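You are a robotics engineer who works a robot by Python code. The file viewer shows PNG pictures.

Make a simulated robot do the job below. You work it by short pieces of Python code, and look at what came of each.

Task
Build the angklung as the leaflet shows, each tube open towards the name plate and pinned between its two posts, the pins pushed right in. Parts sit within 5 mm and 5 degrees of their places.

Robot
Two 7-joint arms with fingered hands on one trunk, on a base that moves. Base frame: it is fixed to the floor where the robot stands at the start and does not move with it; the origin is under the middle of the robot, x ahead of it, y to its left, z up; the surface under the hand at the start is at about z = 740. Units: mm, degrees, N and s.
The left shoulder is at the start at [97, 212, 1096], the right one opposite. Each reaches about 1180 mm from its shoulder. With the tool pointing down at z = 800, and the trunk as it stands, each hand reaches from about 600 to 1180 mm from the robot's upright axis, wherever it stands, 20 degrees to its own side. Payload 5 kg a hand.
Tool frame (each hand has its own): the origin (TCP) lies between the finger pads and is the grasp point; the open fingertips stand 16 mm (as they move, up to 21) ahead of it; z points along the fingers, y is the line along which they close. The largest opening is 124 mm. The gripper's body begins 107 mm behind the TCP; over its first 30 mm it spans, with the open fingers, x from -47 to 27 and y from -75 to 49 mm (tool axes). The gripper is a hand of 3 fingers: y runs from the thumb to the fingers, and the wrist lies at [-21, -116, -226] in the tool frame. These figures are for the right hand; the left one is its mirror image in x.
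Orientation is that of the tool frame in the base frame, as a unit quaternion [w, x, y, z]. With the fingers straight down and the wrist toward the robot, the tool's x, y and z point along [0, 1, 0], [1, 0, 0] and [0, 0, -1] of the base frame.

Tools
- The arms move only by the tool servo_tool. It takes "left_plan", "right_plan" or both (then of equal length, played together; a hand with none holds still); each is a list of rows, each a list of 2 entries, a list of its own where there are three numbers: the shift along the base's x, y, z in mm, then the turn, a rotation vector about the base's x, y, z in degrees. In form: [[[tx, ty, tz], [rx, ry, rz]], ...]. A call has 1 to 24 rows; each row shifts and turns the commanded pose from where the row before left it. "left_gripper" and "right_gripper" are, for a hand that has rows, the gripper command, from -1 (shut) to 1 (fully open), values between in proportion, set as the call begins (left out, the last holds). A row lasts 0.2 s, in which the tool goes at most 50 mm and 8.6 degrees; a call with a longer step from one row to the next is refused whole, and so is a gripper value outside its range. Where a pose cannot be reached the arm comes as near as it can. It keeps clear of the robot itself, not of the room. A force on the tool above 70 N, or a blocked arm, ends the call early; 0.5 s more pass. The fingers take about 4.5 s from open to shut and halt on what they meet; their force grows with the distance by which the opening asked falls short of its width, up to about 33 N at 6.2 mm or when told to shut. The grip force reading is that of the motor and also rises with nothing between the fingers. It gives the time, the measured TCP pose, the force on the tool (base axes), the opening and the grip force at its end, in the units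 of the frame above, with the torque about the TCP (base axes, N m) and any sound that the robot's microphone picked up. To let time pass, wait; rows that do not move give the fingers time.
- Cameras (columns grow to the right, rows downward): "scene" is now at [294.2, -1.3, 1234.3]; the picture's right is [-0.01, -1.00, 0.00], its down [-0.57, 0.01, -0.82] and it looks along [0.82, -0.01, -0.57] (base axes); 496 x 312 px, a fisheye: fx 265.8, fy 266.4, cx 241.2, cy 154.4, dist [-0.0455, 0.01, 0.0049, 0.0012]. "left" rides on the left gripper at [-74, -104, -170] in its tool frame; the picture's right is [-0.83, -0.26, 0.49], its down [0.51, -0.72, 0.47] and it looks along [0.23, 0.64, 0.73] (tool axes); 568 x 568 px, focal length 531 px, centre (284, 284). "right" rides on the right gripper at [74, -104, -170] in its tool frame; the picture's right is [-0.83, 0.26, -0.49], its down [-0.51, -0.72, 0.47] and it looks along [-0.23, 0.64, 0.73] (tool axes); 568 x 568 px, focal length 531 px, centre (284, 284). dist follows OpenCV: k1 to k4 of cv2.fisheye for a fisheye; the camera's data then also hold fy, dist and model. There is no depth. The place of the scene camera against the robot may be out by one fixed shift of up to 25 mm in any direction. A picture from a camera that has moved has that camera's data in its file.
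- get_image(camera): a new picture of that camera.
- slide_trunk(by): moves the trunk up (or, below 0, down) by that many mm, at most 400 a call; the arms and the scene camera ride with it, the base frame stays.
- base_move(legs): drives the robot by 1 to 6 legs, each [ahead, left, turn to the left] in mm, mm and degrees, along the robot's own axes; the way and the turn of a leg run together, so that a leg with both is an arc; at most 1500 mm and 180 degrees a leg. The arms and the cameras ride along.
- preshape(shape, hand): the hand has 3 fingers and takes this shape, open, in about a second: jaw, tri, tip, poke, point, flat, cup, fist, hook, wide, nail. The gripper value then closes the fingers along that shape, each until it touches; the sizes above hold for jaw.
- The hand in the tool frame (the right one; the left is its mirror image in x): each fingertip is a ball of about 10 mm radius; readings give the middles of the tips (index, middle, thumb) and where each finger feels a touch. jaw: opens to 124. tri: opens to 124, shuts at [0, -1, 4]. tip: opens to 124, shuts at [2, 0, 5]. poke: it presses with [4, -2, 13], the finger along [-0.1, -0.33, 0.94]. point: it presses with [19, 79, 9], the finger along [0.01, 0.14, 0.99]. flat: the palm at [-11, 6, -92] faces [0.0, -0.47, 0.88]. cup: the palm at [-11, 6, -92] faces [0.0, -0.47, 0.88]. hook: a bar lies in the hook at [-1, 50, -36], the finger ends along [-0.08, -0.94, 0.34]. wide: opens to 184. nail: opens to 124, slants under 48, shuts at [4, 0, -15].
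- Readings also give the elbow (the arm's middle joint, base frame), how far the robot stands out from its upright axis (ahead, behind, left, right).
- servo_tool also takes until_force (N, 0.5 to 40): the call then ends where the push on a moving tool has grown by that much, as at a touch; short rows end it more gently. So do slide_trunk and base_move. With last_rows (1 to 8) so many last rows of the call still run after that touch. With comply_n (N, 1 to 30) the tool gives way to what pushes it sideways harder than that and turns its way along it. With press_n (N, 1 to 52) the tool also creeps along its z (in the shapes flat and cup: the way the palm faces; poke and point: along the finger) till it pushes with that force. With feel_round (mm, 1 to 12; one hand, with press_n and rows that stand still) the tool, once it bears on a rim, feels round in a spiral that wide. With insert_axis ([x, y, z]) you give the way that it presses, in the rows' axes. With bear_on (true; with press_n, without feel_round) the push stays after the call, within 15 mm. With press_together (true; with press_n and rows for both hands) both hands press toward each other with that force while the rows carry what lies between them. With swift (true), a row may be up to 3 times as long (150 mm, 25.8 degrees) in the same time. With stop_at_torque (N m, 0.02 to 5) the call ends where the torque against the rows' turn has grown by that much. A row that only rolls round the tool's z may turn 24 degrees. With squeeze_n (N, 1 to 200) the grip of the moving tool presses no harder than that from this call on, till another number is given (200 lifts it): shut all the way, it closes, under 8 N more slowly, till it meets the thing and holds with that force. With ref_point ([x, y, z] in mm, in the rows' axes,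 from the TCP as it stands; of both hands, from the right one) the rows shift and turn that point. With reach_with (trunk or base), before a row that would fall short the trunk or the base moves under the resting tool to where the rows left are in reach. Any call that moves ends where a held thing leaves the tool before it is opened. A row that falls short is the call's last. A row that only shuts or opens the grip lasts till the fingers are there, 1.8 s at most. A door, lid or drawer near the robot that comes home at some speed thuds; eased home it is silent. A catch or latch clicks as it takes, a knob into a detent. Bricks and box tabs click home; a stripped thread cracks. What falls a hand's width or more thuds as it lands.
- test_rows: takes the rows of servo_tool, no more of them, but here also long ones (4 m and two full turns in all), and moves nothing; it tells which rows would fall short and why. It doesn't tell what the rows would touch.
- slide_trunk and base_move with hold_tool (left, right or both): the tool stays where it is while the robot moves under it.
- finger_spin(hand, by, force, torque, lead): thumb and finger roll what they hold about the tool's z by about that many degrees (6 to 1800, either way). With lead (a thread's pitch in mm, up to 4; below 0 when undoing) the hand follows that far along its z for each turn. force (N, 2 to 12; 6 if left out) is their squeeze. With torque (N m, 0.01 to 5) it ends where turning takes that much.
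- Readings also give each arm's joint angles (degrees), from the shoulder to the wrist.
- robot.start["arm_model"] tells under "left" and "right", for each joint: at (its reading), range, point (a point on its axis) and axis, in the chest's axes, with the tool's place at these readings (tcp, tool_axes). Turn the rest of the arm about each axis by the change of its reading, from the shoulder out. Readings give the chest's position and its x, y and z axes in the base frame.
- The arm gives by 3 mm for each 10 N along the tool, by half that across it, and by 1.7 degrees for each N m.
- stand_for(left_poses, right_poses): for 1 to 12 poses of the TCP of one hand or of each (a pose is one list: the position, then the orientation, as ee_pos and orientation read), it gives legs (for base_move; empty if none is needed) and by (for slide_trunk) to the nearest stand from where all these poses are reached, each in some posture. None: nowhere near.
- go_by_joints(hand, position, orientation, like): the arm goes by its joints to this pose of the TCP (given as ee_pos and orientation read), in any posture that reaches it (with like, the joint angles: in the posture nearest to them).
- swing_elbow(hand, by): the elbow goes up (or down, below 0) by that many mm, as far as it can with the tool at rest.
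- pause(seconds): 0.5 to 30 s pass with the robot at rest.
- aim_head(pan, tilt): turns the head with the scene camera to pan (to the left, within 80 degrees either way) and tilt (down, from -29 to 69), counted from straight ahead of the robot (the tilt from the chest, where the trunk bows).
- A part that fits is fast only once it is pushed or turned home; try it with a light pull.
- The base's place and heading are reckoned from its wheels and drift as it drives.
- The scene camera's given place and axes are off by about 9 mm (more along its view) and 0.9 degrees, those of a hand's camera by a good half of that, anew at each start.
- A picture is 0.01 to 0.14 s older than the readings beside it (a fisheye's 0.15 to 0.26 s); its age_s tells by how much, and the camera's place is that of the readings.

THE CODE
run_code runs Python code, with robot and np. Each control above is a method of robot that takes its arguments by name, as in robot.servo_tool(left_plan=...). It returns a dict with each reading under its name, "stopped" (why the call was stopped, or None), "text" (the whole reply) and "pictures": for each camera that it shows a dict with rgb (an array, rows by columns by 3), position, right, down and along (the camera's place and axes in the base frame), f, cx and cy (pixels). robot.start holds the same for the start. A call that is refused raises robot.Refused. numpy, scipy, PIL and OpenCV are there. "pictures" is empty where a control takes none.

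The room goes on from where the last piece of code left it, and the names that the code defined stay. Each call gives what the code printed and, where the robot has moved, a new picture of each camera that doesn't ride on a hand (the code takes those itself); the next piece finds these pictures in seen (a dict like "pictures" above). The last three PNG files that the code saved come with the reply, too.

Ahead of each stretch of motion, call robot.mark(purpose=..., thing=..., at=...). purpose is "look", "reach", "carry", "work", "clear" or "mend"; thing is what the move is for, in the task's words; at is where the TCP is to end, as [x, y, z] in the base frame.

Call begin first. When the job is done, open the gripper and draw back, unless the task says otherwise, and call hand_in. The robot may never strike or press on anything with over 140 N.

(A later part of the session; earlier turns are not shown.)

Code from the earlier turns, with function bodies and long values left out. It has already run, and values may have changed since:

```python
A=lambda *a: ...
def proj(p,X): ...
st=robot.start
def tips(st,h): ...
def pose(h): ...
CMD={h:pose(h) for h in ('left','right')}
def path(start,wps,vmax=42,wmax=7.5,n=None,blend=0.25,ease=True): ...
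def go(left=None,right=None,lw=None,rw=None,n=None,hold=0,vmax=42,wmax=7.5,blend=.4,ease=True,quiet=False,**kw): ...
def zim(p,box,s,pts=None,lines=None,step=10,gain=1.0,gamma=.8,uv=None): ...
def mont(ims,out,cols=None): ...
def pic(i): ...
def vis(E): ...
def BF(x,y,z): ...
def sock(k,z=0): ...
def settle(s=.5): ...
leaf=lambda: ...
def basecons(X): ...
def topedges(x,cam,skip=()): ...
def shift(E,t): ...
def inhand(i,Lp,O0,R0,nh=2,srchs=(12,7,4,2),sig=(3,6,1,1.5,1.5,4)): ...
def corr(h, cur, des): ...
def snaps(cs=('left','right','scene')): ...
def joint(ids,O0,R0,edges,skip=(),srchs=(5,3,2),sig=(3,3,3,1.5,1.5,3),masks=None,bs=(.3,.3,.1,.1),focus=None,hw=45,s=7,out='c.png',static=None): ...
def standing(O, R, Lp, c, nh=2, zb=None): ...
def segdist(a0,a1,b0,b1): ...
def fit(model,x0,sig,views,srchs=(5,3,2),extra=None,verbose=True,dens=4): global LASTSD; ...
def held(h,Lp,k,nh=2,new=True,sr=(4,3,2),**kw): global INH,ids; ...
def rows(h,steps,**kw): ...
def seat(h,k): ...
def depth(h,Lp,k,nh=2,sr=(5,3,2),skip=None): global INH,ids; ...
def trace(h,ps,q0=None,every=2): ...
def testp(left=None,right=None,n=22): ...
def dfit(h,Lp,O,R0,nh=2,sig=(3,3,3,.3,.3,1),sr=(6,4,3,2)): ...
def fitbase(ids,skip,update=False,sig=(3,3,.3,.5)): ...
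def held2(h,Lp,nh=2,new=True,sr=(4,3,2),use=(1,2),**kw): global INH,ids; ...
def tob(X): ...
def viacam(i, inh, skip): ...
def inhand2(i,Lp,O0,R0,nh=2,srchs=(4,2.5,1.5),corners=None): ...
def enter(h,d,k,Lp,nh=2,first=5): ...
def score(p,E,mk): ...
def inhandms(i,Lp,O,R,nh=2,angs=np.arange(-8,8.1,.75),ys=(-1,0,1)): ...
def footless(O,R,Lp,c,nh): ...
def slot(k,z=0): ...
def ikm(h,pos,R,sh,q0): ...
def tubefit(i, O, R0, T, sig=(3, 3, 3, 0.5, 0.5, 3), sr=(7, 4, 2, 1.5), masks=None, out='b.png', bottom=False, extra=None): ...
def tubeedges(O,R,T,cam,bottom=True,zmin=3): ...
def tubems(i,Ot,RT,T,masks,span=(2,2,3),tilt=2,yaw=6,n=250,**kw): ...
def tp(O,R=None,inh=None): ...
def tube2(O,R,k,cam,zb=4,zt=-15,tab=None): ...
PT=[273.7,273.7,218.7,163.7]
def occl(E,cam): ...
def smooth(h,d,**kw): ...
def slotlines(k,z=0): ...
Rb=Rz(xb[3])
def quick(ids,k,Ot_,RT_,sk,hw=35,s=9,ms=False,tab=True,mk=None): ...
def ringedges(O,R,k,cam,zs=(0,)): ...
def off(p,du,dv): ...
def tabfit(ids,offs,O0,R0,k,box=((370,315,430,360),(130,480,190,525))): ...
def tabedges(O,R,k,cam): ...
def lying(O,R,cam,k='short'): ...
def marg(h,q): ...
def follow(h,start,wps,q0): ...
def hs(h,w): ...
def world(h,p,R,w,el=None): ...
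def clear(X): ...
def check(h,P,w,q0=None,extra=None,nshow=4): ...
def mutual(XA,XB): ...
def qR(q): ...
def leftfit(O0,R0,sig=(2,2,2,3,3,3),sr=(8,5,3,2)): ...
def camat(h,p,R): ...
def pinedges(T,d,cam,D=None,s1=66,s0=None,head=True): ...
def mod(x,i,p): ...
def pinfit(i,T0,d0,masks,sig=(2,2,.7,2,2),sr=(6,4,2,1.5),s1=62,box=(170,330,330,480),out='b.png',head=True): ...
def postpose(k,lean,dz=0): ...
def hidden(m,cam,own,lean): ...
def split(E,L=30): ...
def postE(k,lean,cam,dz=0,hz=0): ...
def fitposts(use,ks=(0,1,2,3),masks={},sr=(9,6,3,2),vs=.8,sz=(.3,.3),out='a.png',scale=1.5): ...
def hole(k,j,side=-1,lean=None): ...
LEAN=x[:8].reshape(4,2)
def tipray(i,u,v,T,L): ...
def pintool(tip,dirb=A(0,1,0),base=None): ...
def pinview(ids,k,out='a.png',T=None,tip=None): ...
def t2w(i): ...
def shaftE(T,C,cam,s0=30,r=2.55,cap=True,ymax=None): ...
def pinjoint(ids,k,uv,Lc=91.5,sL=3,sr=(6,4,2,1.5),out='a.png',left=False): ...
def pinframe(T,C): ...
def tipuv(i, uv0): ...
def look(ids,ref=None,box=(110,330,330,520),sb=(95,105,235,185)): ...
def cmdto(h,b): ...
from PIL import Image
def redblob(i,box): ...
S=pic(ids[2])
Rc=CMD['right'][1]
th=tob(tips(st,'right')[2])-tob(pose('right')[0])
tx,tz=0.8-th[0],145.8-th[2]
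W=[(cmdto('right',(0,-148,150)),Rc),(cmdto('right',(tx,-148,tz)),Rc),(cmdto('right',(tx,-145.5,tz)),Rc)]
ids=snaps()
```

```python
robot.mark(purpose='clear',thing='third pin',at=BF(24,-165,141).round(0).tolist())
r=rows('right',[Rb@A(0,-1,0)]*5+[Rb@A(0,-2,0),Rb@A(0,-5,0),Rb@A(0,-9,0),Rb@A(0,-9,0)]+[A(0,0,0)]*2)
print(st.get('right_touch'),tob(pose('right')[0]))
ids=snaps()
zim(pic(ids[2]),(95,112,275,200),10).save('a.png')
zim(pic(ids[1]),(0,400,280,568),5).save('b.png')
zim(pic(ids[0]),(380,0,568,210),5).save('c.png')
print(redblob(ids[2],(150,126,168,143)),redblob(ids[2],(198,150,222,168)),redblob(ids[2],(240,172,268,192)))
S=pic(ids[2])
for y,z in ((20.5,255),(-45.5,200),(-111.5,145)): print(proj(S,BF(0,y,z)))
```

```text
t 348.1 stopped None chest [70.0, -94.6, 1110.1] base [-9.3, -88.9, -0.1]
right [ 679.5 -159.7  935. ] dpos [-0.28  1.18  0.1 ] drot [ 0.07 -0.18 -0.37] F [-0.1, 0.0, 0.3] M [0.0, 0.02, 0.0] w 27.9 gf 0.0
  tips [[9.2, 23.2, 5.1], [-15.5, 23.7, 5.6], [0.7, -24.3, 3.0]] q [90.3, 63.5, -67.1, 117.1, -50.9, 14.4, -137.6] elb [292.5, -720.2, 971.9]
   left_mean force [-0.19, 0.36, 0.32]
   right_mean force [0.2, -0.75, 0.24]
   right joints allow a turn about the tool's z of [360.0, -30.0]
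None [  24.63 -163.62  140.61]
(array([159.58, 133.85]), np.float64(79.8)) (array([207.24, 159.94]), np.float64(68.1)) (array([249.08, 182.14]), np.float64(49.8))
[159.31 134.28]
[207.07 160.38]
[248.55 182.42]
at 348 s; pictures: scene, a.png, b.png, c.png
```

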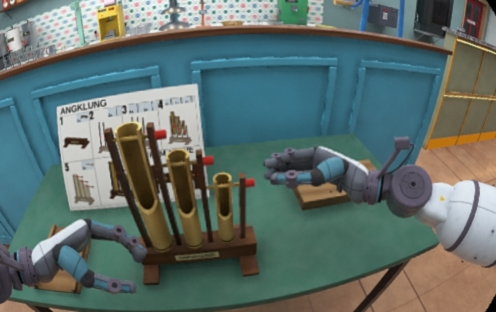

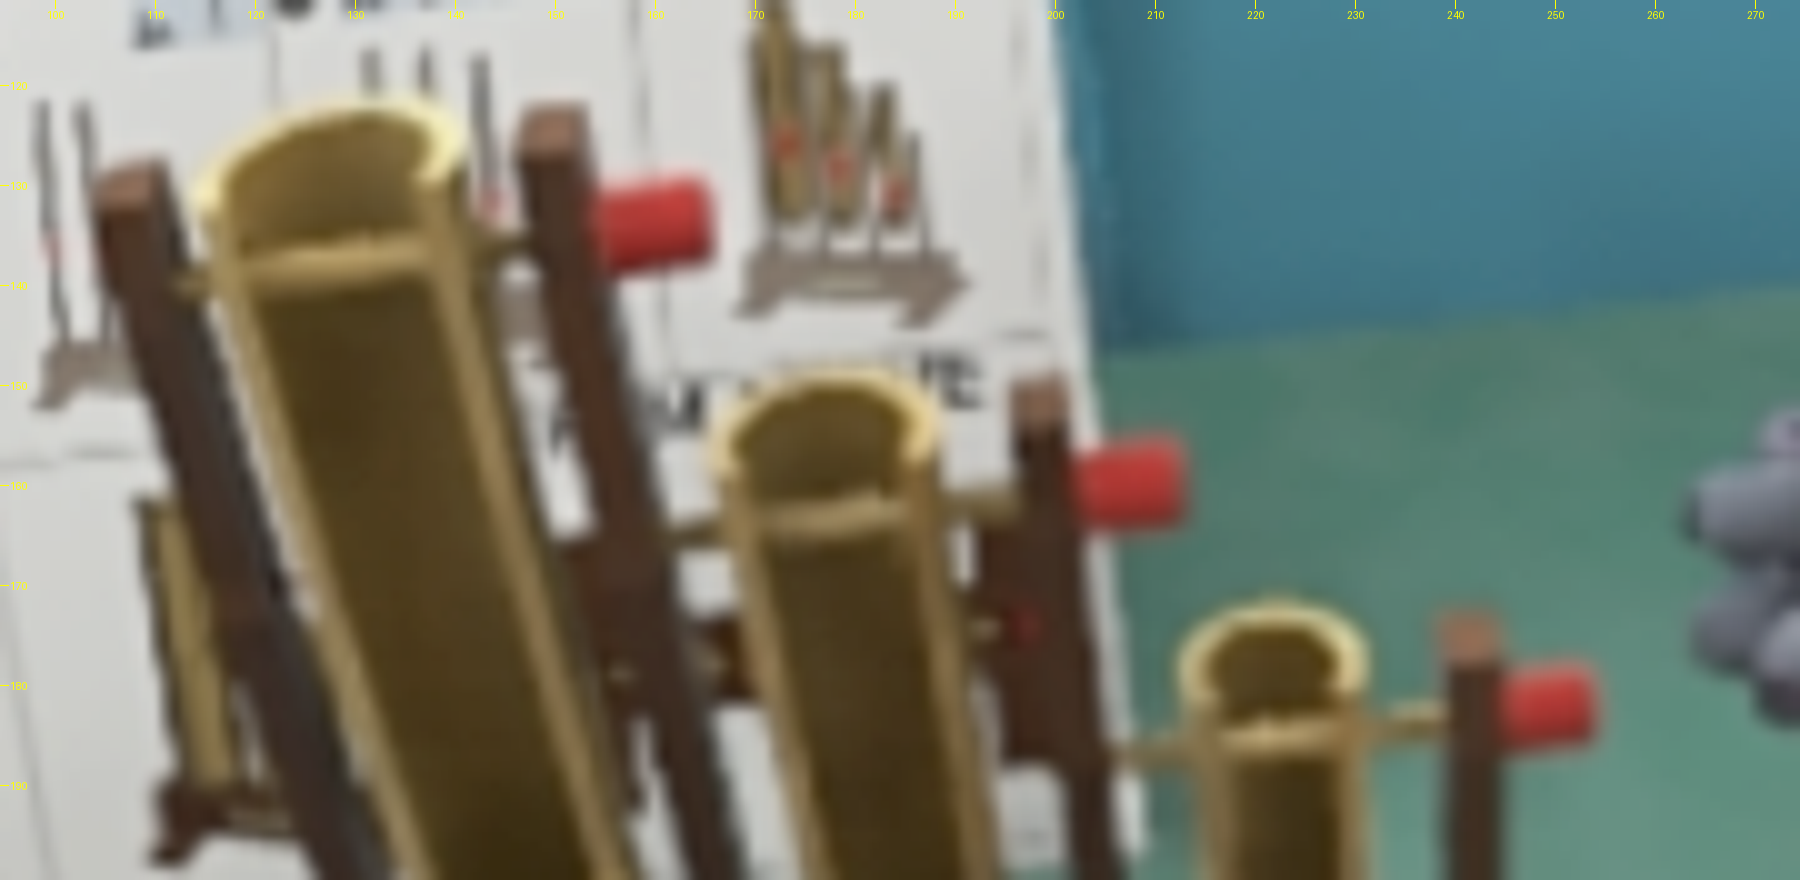

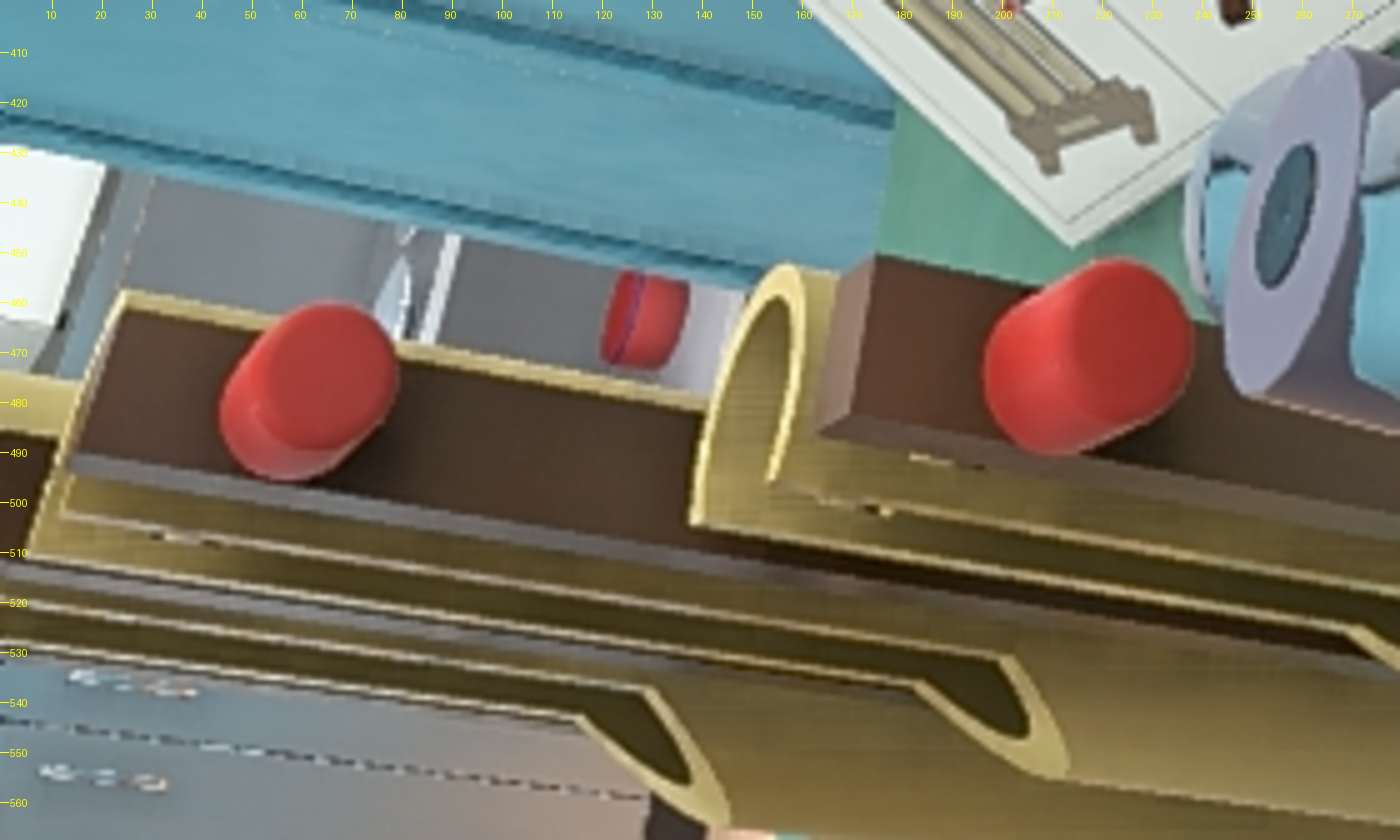

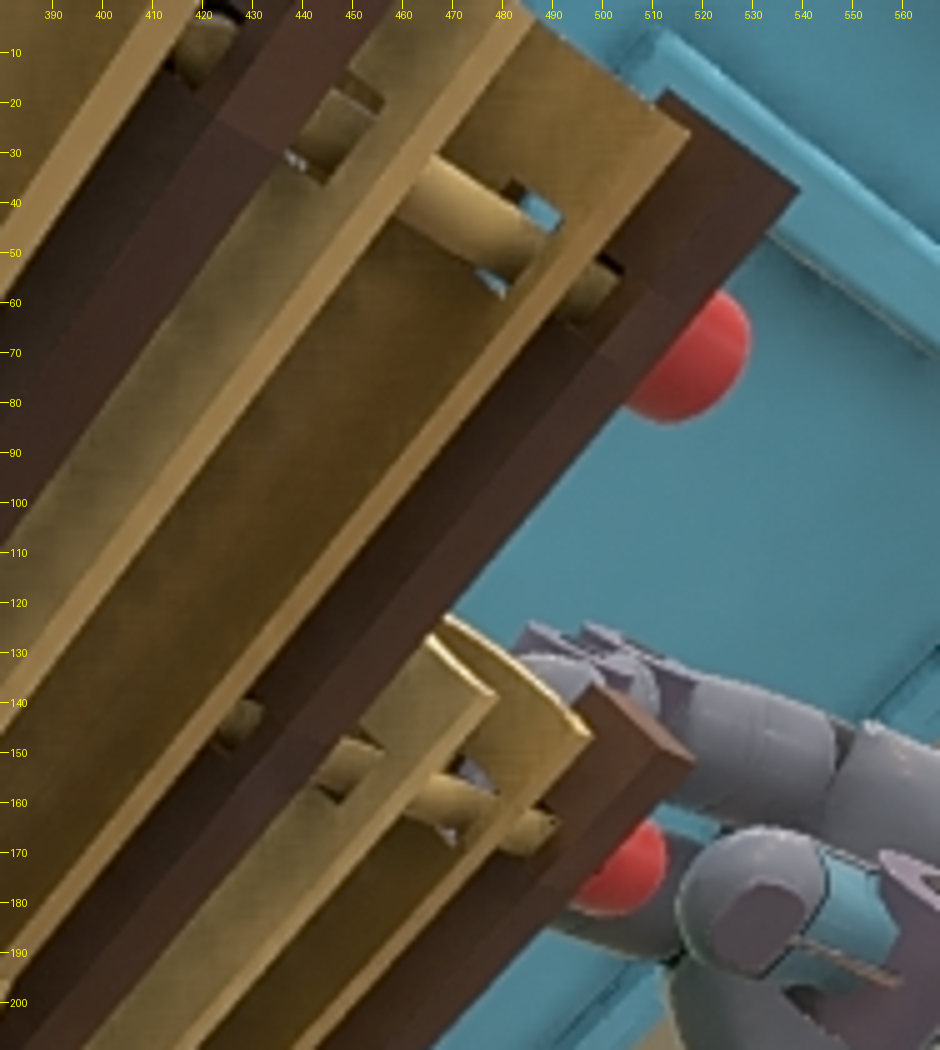

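```python
pl,Rl=CMD['left']; pr,Rr_=CMD['right']
WL=[(pl+A(-45,70,110),Rl)]; WR=[(pr+Rb@A(-25,-95,45),Rr_)]
check('left',path(CMD['left'],WL,n=7)[:3],70); check('left',path(CMD['left'],WL,n=7)[3:],124)
check('right',path(CMD['right'],WR,n=7),124)
testp(left=WL,right=WR,n=7)
L=dict(pic(ids[0])); L['position']=L['position']+A(-45,70,110)
print([proj(L,BF(0,y,z)) for y,z in ((104,255),(20,255),(-111,145),(0,0))])
```

```text
left err 0 margin 1.0 [  4.  64.  28. 143.  91. -38.  51.] [('p1', (32, 2, 0)), ('t66', (34, 1, 0)), ('p2', (69, 0, 0)), ('beam', (72, 5, 0))]
left err 3.1 margin 1.0 [ 15.  50.  39. 143.  99. -62.  51.] [('p1', (40, 1, 0)), ('t66', (52, 0, 0)), ('p2', (91, 0, 0)), ('t0', (110, 0, 0))]
right err 0 margin 24.0 [  82.   72.  -53.  116.  -37.   26. -148.] [('p4', (65, 10, 0)), ('t-66', (87, 10, 0)), ('beam', (125, 5, 0)), ('p3', (126, 10, 0))]
every row is in reach
left fingertips at the last pose, as now bent (base frame): [[493.0, 139.0, 988.0], [493.0, 150.0, 966.0], [426.0, 145.0, 980.0]]
right fingertips at the last pose, as now bent (base frame): [[694.0, -250.0, 982.0], [688.0, -251.0, 959.0], [647.0, -259.0, 985.0]]
[array([328.87,  86.54]), array([421.45, 123.78]), array([428.17, 258.17]), array([255.87, 357.92])]
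at 348 s; pictures: scene
```

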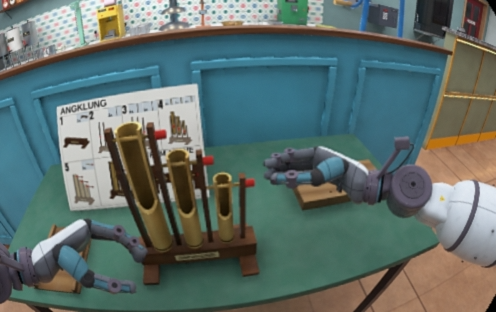

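```python
print(st['left_joint angles'])
for dv in (A(-10,150,100),A(0,160,90),A(-20,170,90)):
    WL=[(pl+dv,Rl)]
    check('left',path(CMD['left'],WL,n=7)[:3],70); check('left',path(CMD['left'],WL,n=7)[3:],124)
    L=dict(pic(ids[0])); L['position']=L['position']+dv
    print([proj(L,BF(0,y,z)) for y,z in ((104,255),(20,255),(-111,145),(0,0))])
```

```text
[10.4, 67.9, 11.7, 140.8, 81.3, -29.3, 55.8]
left err 0 margin 3.0 [  4.  62.  30. 139.  97. -41.  44.] [('p1', (32, 2, 0)), ('t66', (34, 1, 0)), ('p2', (70, 0, 0)), ('beam', (70, 5, 0))]
left err 0 margin 7.0 [  6.  57.  45. 132. 110. -57.  37.] [('p1', (58, 0, 0)), ('t66', (76, 0, 0)), ('p2', (122, 0, 0)), ('beam', (125, 5, 0))]
[array([467.54, 153.89]), array([534.47, 179.04]), array([508.2 , 292.89]), array([340.47, 388.85])]
left err 0 margin 3.0 [  5.  62.  29. 138.  98. -41.  43.] [('p1', (31, 2, 0)), ('t66', (34, 1, 0)), ('beam', (69, 5, 0)), ('p2', (70, 0, 0))]
left err 0 margin 8.0 [  7.  57.  43. 130. 110. -58.  35.] [('p1', (61, 0, 0)), ('t66', (79, 0, 0)), ('beam', (122, 5, 0)), ('p2', (126, 0, 0))]
[array([500.2 , 155.21]), array([563.23, 180.6 ]), array([528.19, 295.42]), array([358.09, 392.53])]
left err 0 margin 3.0 [  3.  60.  31. 138.  99. -42.  42.] [('p1', (33, 2, 0)), ('t66', (35, 1, 0)), ('beam', (70, 5, 0)), ('p2', (72, 0, 0))]
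left err 0 margin 8.0 [  5.  54.  47. 131. 112. -61.  34.] [('p1', (72, 0, 0)), ('t66', (89, 0, 0)), ('beam', (126, 5, 0)), ('p2', (136, 0, 0))]
[array([492.12, 140.77]), array([553.25, 167.06]), array([522.27, 281.67]), array([358.16, 375.6 ])]
at 348 s; pictures: none, as the robot has not moved
```

```python
WL=[(pl+A(-20,175,80),Rl)]
robot.mark(purpose='clear',thing='angklung',at=WR[0][0].round(0).tolist())
r=go(left=WL,right=WR,lw=124,rw=124,n=10,hold=5)
ids=snaps()
mont([Image.fromarray(pic(i)['rgb']).resize((852,852)) for i in ids[:2]],'b.png',2)
zim(pic(ids[2]),(80,100,300,300),6).save('a.png')
print(redblob(ids[2],(150,124,170,145)),redblob(ids[2],(198,150,222,170)),redblob(ids[2],(240,172,268,194)))
S=pic(ids[2])
for y,z in ((20.5,255),(-45.5,200),(-111.5,145)): print(proj(S,BF(0,y,z)))
zim(pic(ids[0]),(400,80,568,300),5).save('c.png')
```

```text
t 351.1 stopped None chest [70.0, -94.8, 1110.0] base [-9.3, -88.9, -0.1]
left [483.9 254.3 951.9] dpos [-1.02  1.08 -2.49] drot [-0.12  0.    0.06] F [0.8, 0.3, -0.5] M [0.04, 0.03, -0.04] w 116.6 gf 0.1
  tips [[-8.5, 71.0, 4.5], [16.1, 71.5, 4.4], [0.5, -72.4, 1.9]] q [-0.3, 55.6, 48.2, 130.3, 114.3, -57.2, 30.6] elb [-38.3, 526.8, 882.2]
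right [ 671.9 -259.1  979.7] dpos [ 0.99 -0.38 -0.2 ] drot [ 0.13 -0.22 -0.31] F [0.0, -0.1, 0.4] M [0.01, -0.04, 0.03] w 121.9 gf 0.1
  tips [[9.1, 71.3, 3.1], [-15.2, 70.7, 5.0], [-0.7, -72.7, 2.2]] q [82.1, 72.0, -53.0, 115.9, -37.2, 25.3, -147.4] elb [228.2, -753.9, 992.2]
   left_mean force [-0.08, 0.15, 0.21]
   right_mean force [-0.08, -0.22, 0.28]
   left joints allow a turn about the tool's z of [200.0, -160.0]
   right joints allow a turn about the tool's z of [360.0, -40.0]
(array([159.77, 133.78]), np.float64(81.0)) (array([207.61, 159.92]), np.float64(67.8)) (array([249.29, 182.11]), np.float64(48.0))
[159.24 134.19]
[207.02 160.3 ]
[248.51 182.35]
at 352 s; pictures: scene, b.png, a.png, c.png
```

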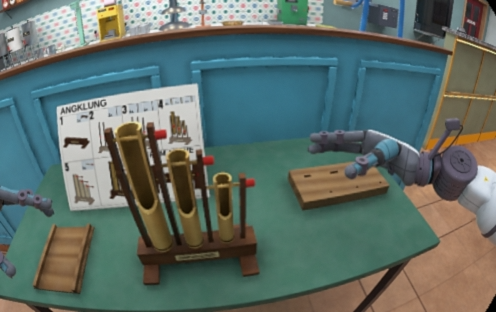

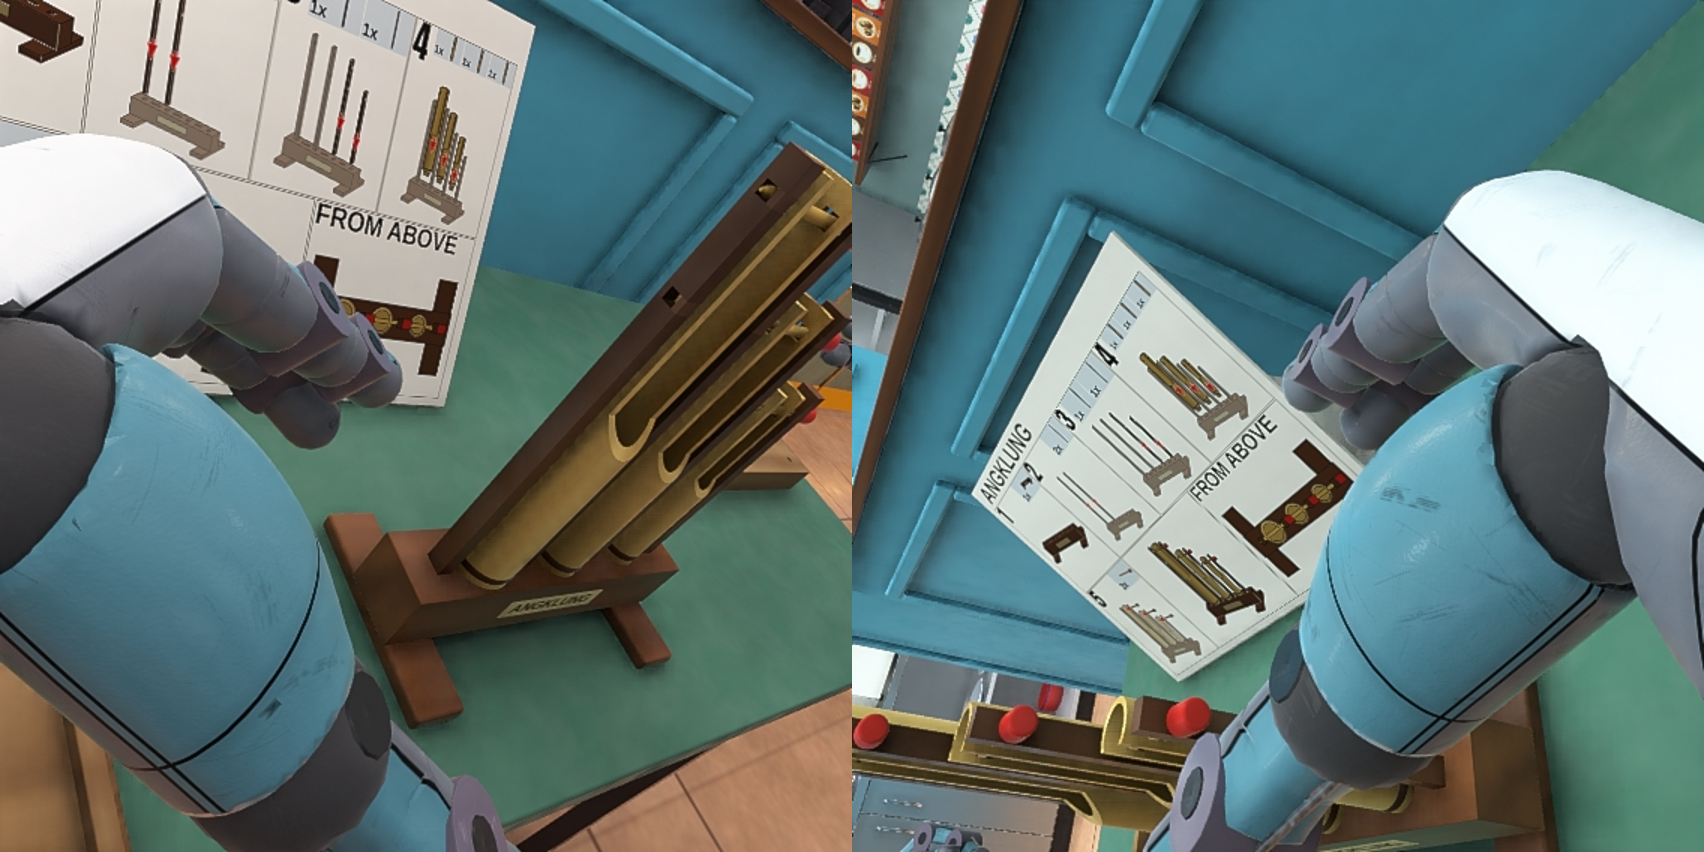

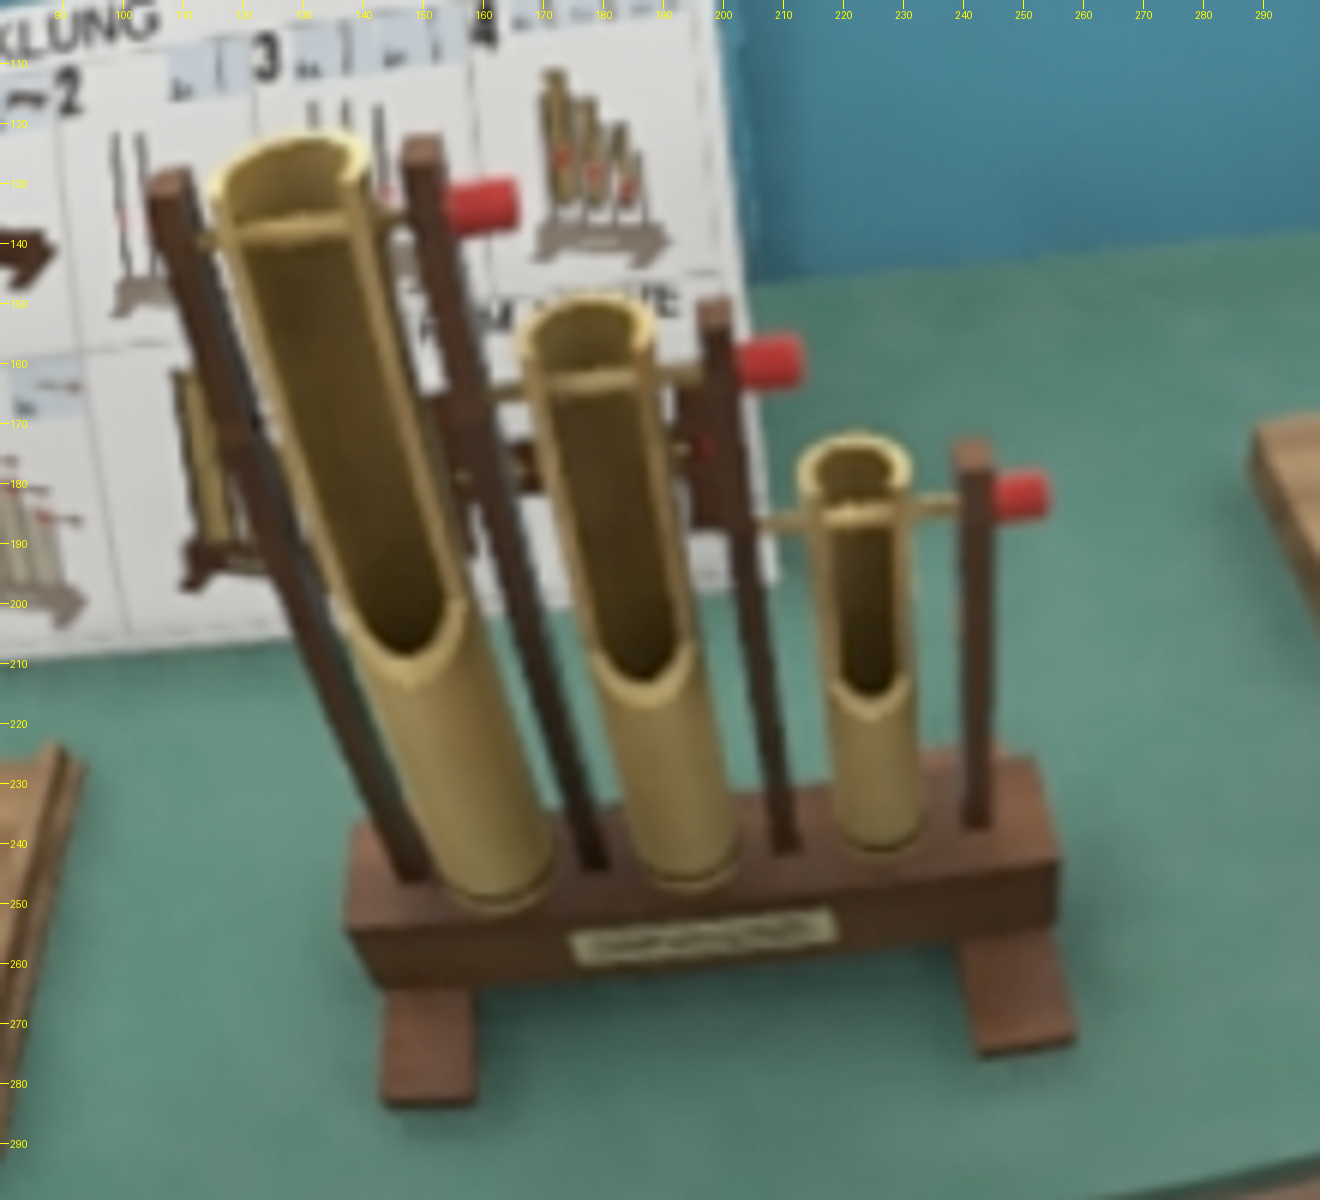

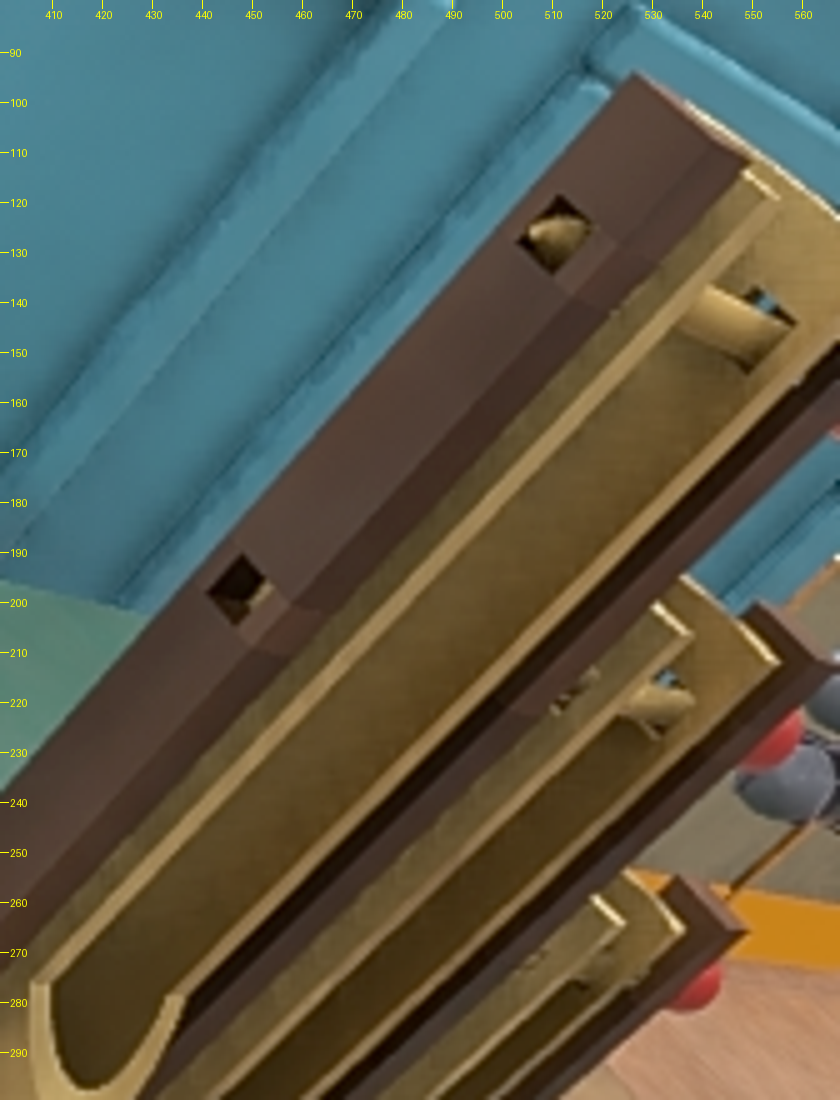

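```python
LEAN[:]=0
x=fitposts([ids[0],ids[2]],sr=(5,4,3,2),out='a.png')
ln=x[:8].reshape(4,2); print('top offsets mm',(np.radians(np.linalg.norm(ln,axis=1))*(np.array(PT)+17)).round(1))
mont([zim(pic(ids[1]),(235,280,345,390),8),zim(pic(ids[1]),(0,445,260,555),3.5)],'b.png',2)
mont([Image.fromarray(robot.start['pictures']['scene']['rgb']).resize((992,624)),Image.fromarray(pic(ids[2])['rgb']).resize((992,624))],'c.png',2)
```

```text
n,med [(1036, 0.51), (538, 0.42)]
 n,med [(962, 0.36), (522, 0.4)]
lean [[0.27, 0.0], [0.33, 0.1], [0.04, 1.58], [0.33, 0.31]] dz,hz [-1.74  0.19] shifts [-1.09  1.52  2.58 -1.41 -0.23  0.7 ]
top offsets mm [1.3 1.8 6.5 1.4]
at 352 s; pictures: a.png, b.png, c.png
```

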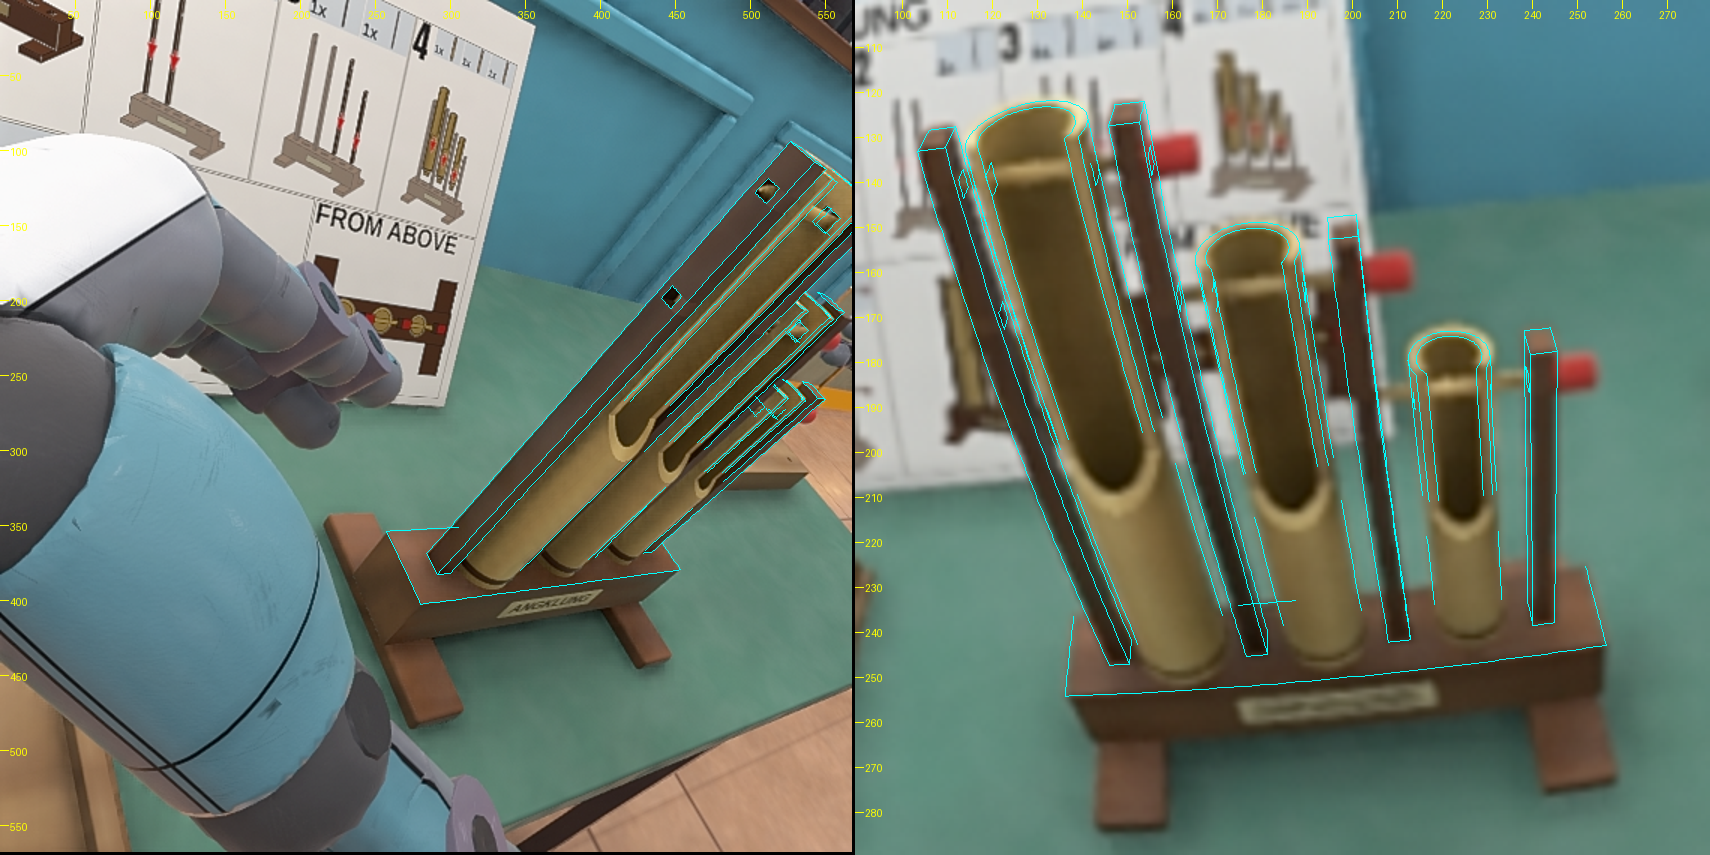

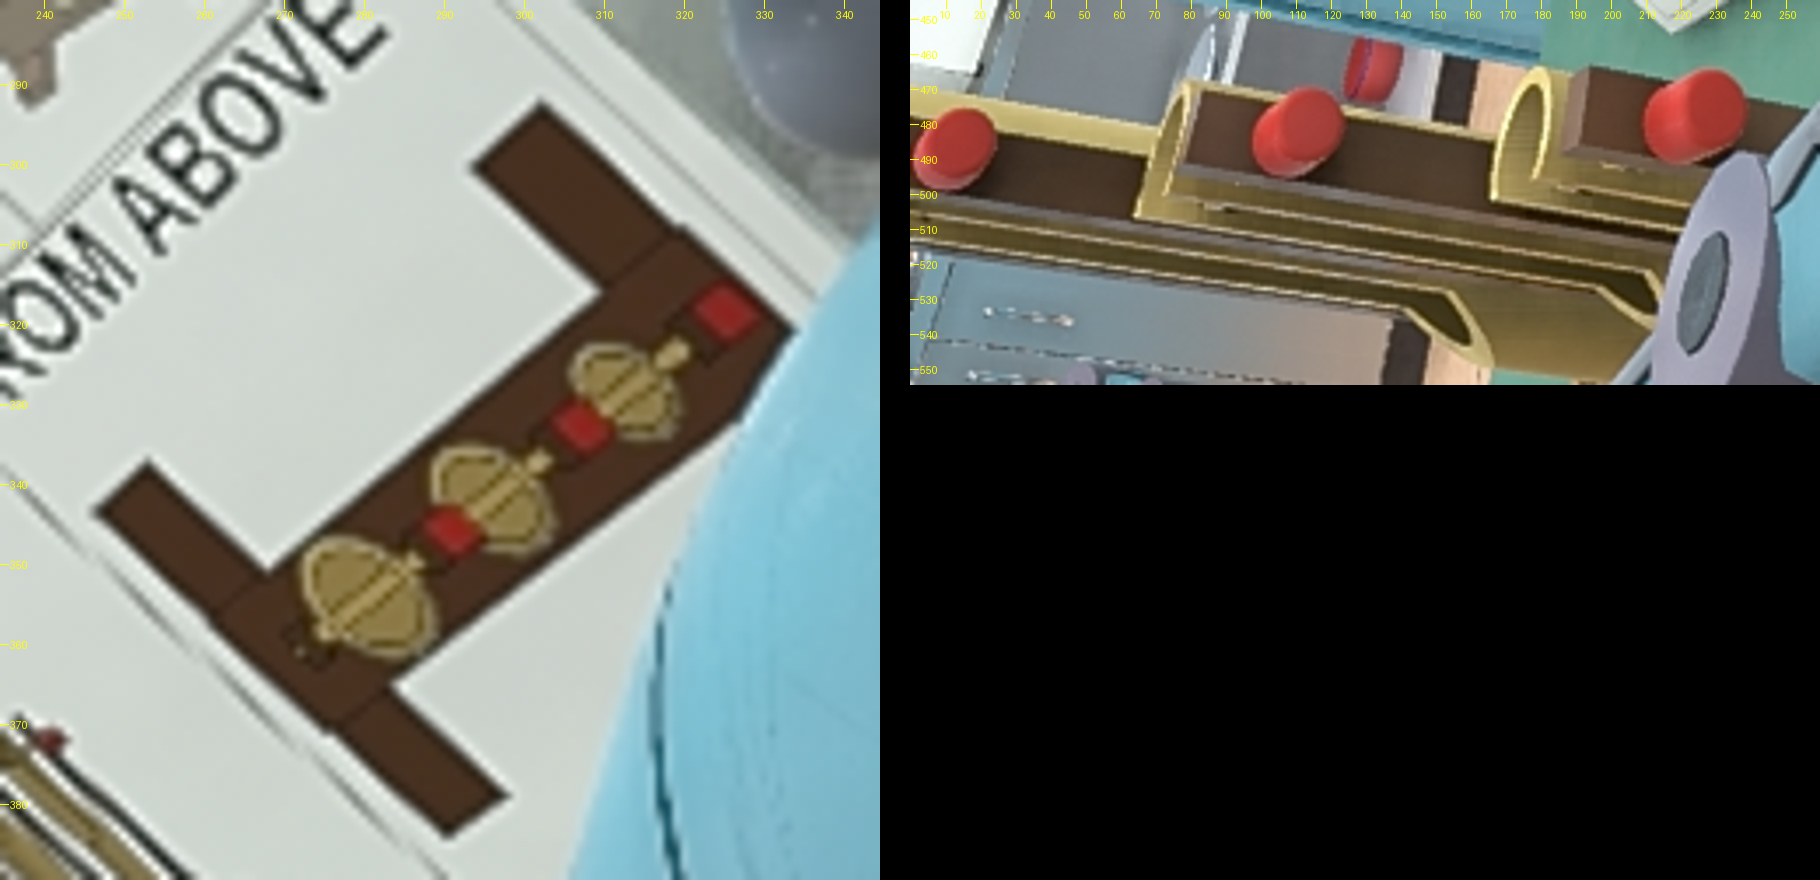

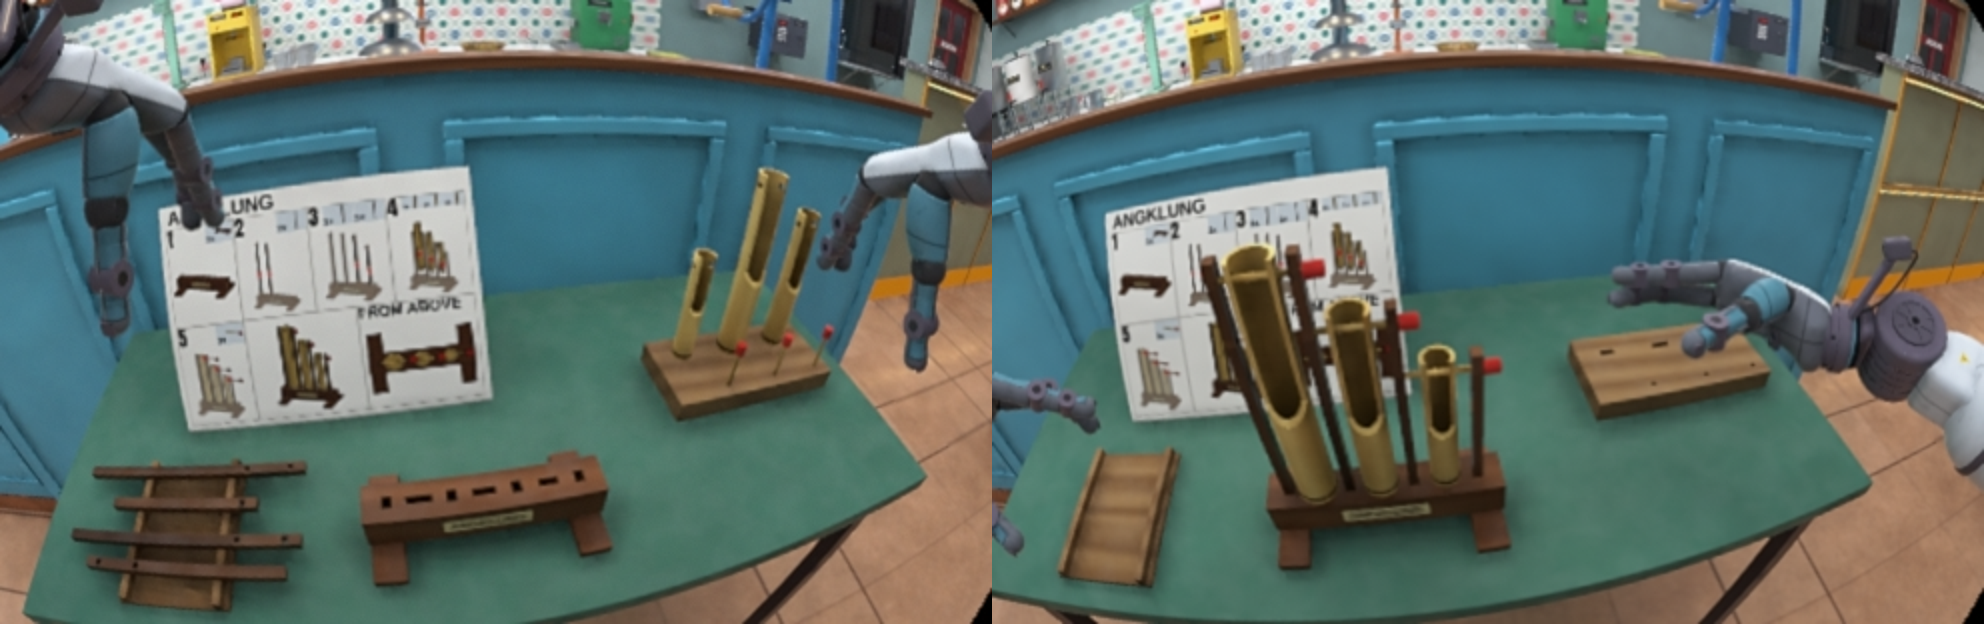

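```python
LEAN[:]=0
x=fitposts(ids,sr=(3,2.5,2,1.5),vs=1.5,out=None); ln=x[:8].reshape(4,2)
print('top offsets mm',(np.radians(np.linalg.norm(ln,axis=1))*(np.array(PT)+17)).round(1))
ims=[]
for j,(box,s) in enumerate((((500,180,568,275),8),((55,455,215,525),5),((185,140,225,200),12))):
    p=pic(ids[j]); E=shift([e for k in (2,3) for e in postE(k,ln[k],p['position'],x[8],x[9])],x[10+3*j:13+3*j])
    ims.append(zim(p,box,s,lines=vis(E)))
mont(ims,'a.png',3)
```

```text
n,med [(1057, 0.34), (731, 0.62), (525, 0.41)]
 n,med [(1057, 0.3), (695, 0.35), (510, 0.41)]
lean [[0.38, 0.02], [0.27, 0.01], [0.14, 0.02], [0.01, 0.09]] dz,hz [-1.49 -0.03] shifts [-1.01  1.73  2.47  1.6  -2.22  3.37 -1.93 -0.43  1.4 ]
top offsets mm [2.  1.3 0.6 0.3]
at 352 s; pictures: none, as the robot has not moved
```

```python
mont(ims,'d.png',2)
```

```text
at 352 s; pictures: d.png
```

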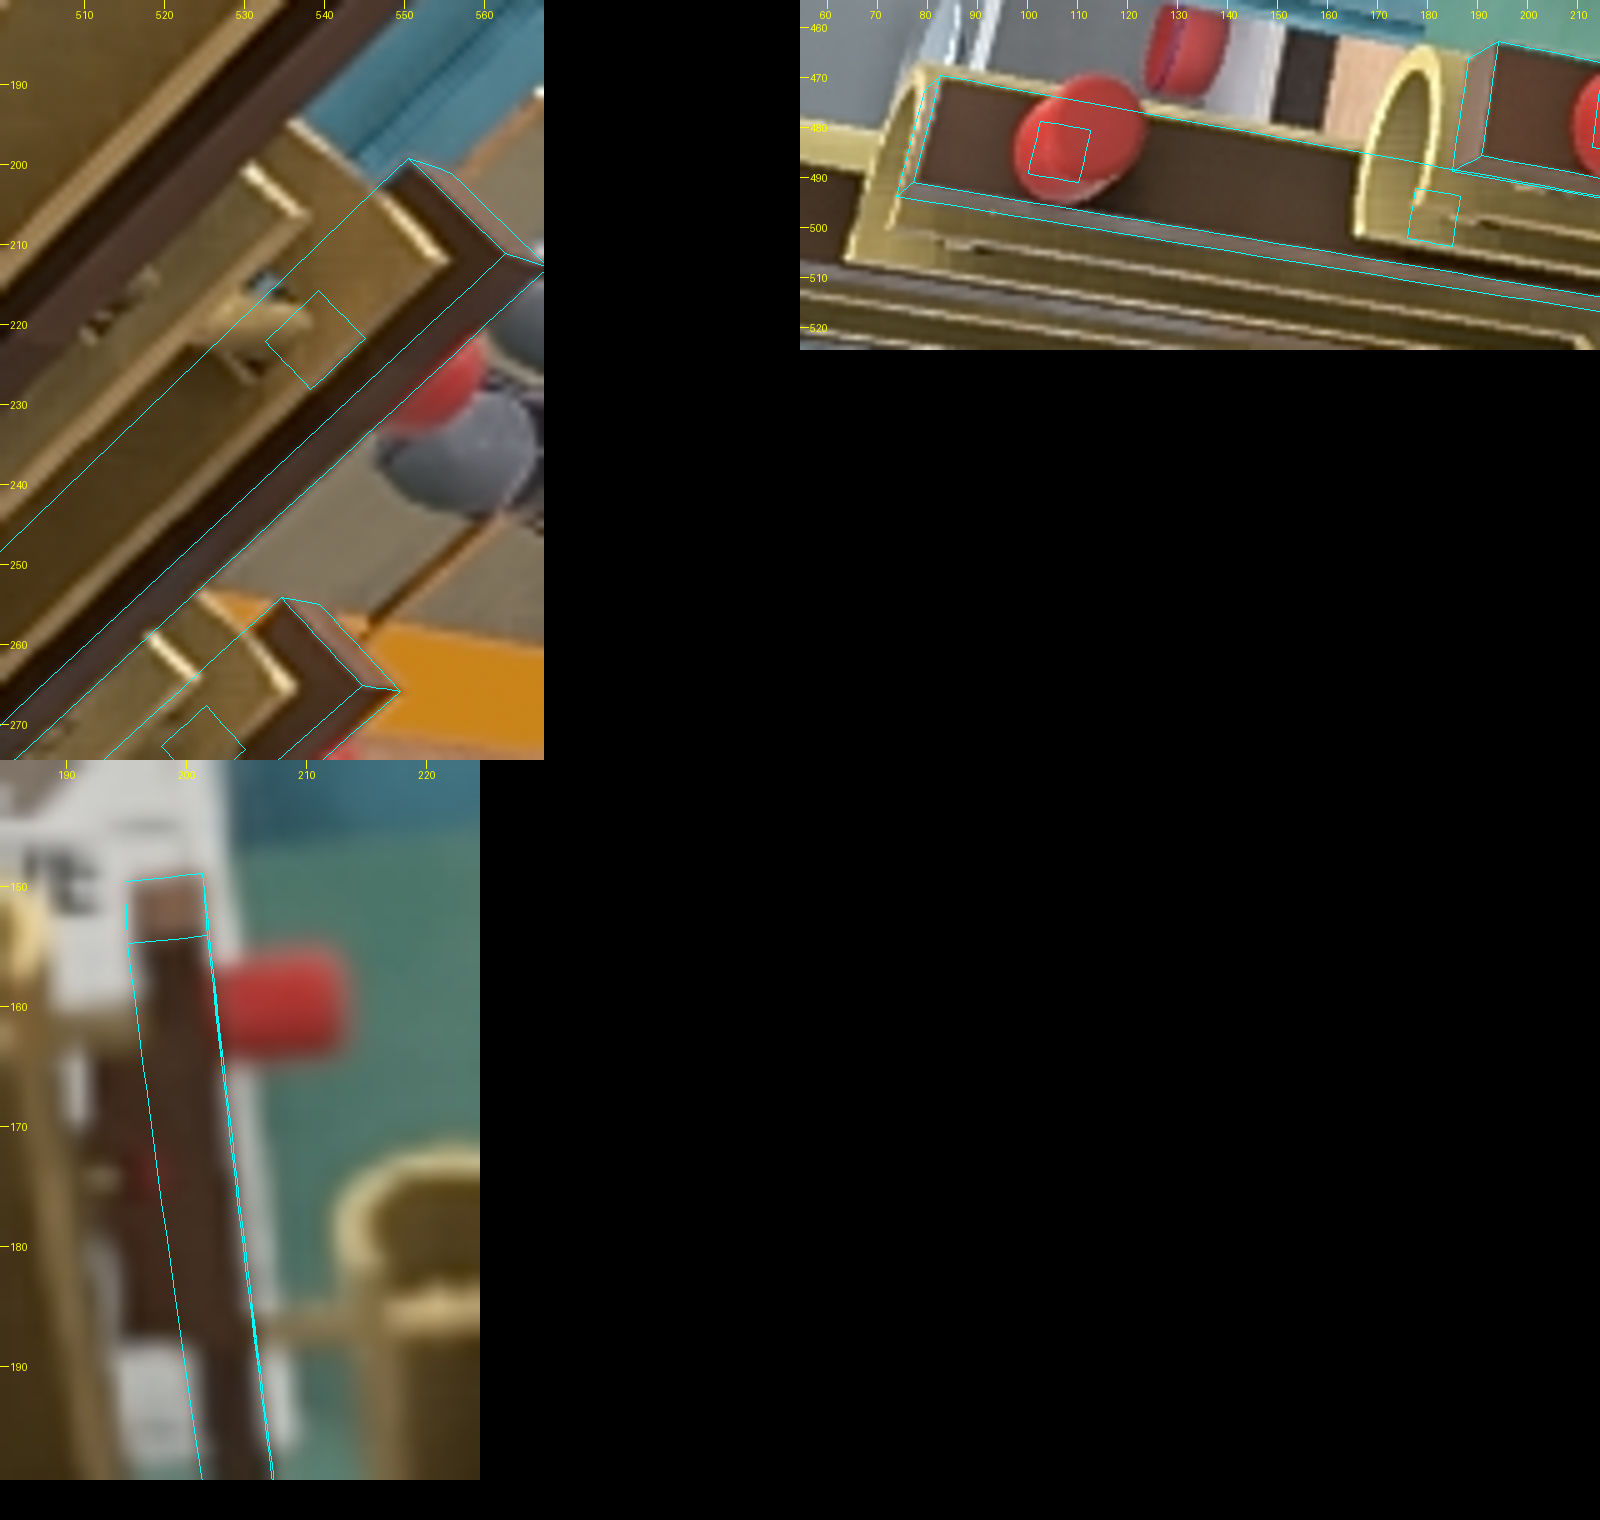

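Request:
hand_in()

```text
Handed in.
```

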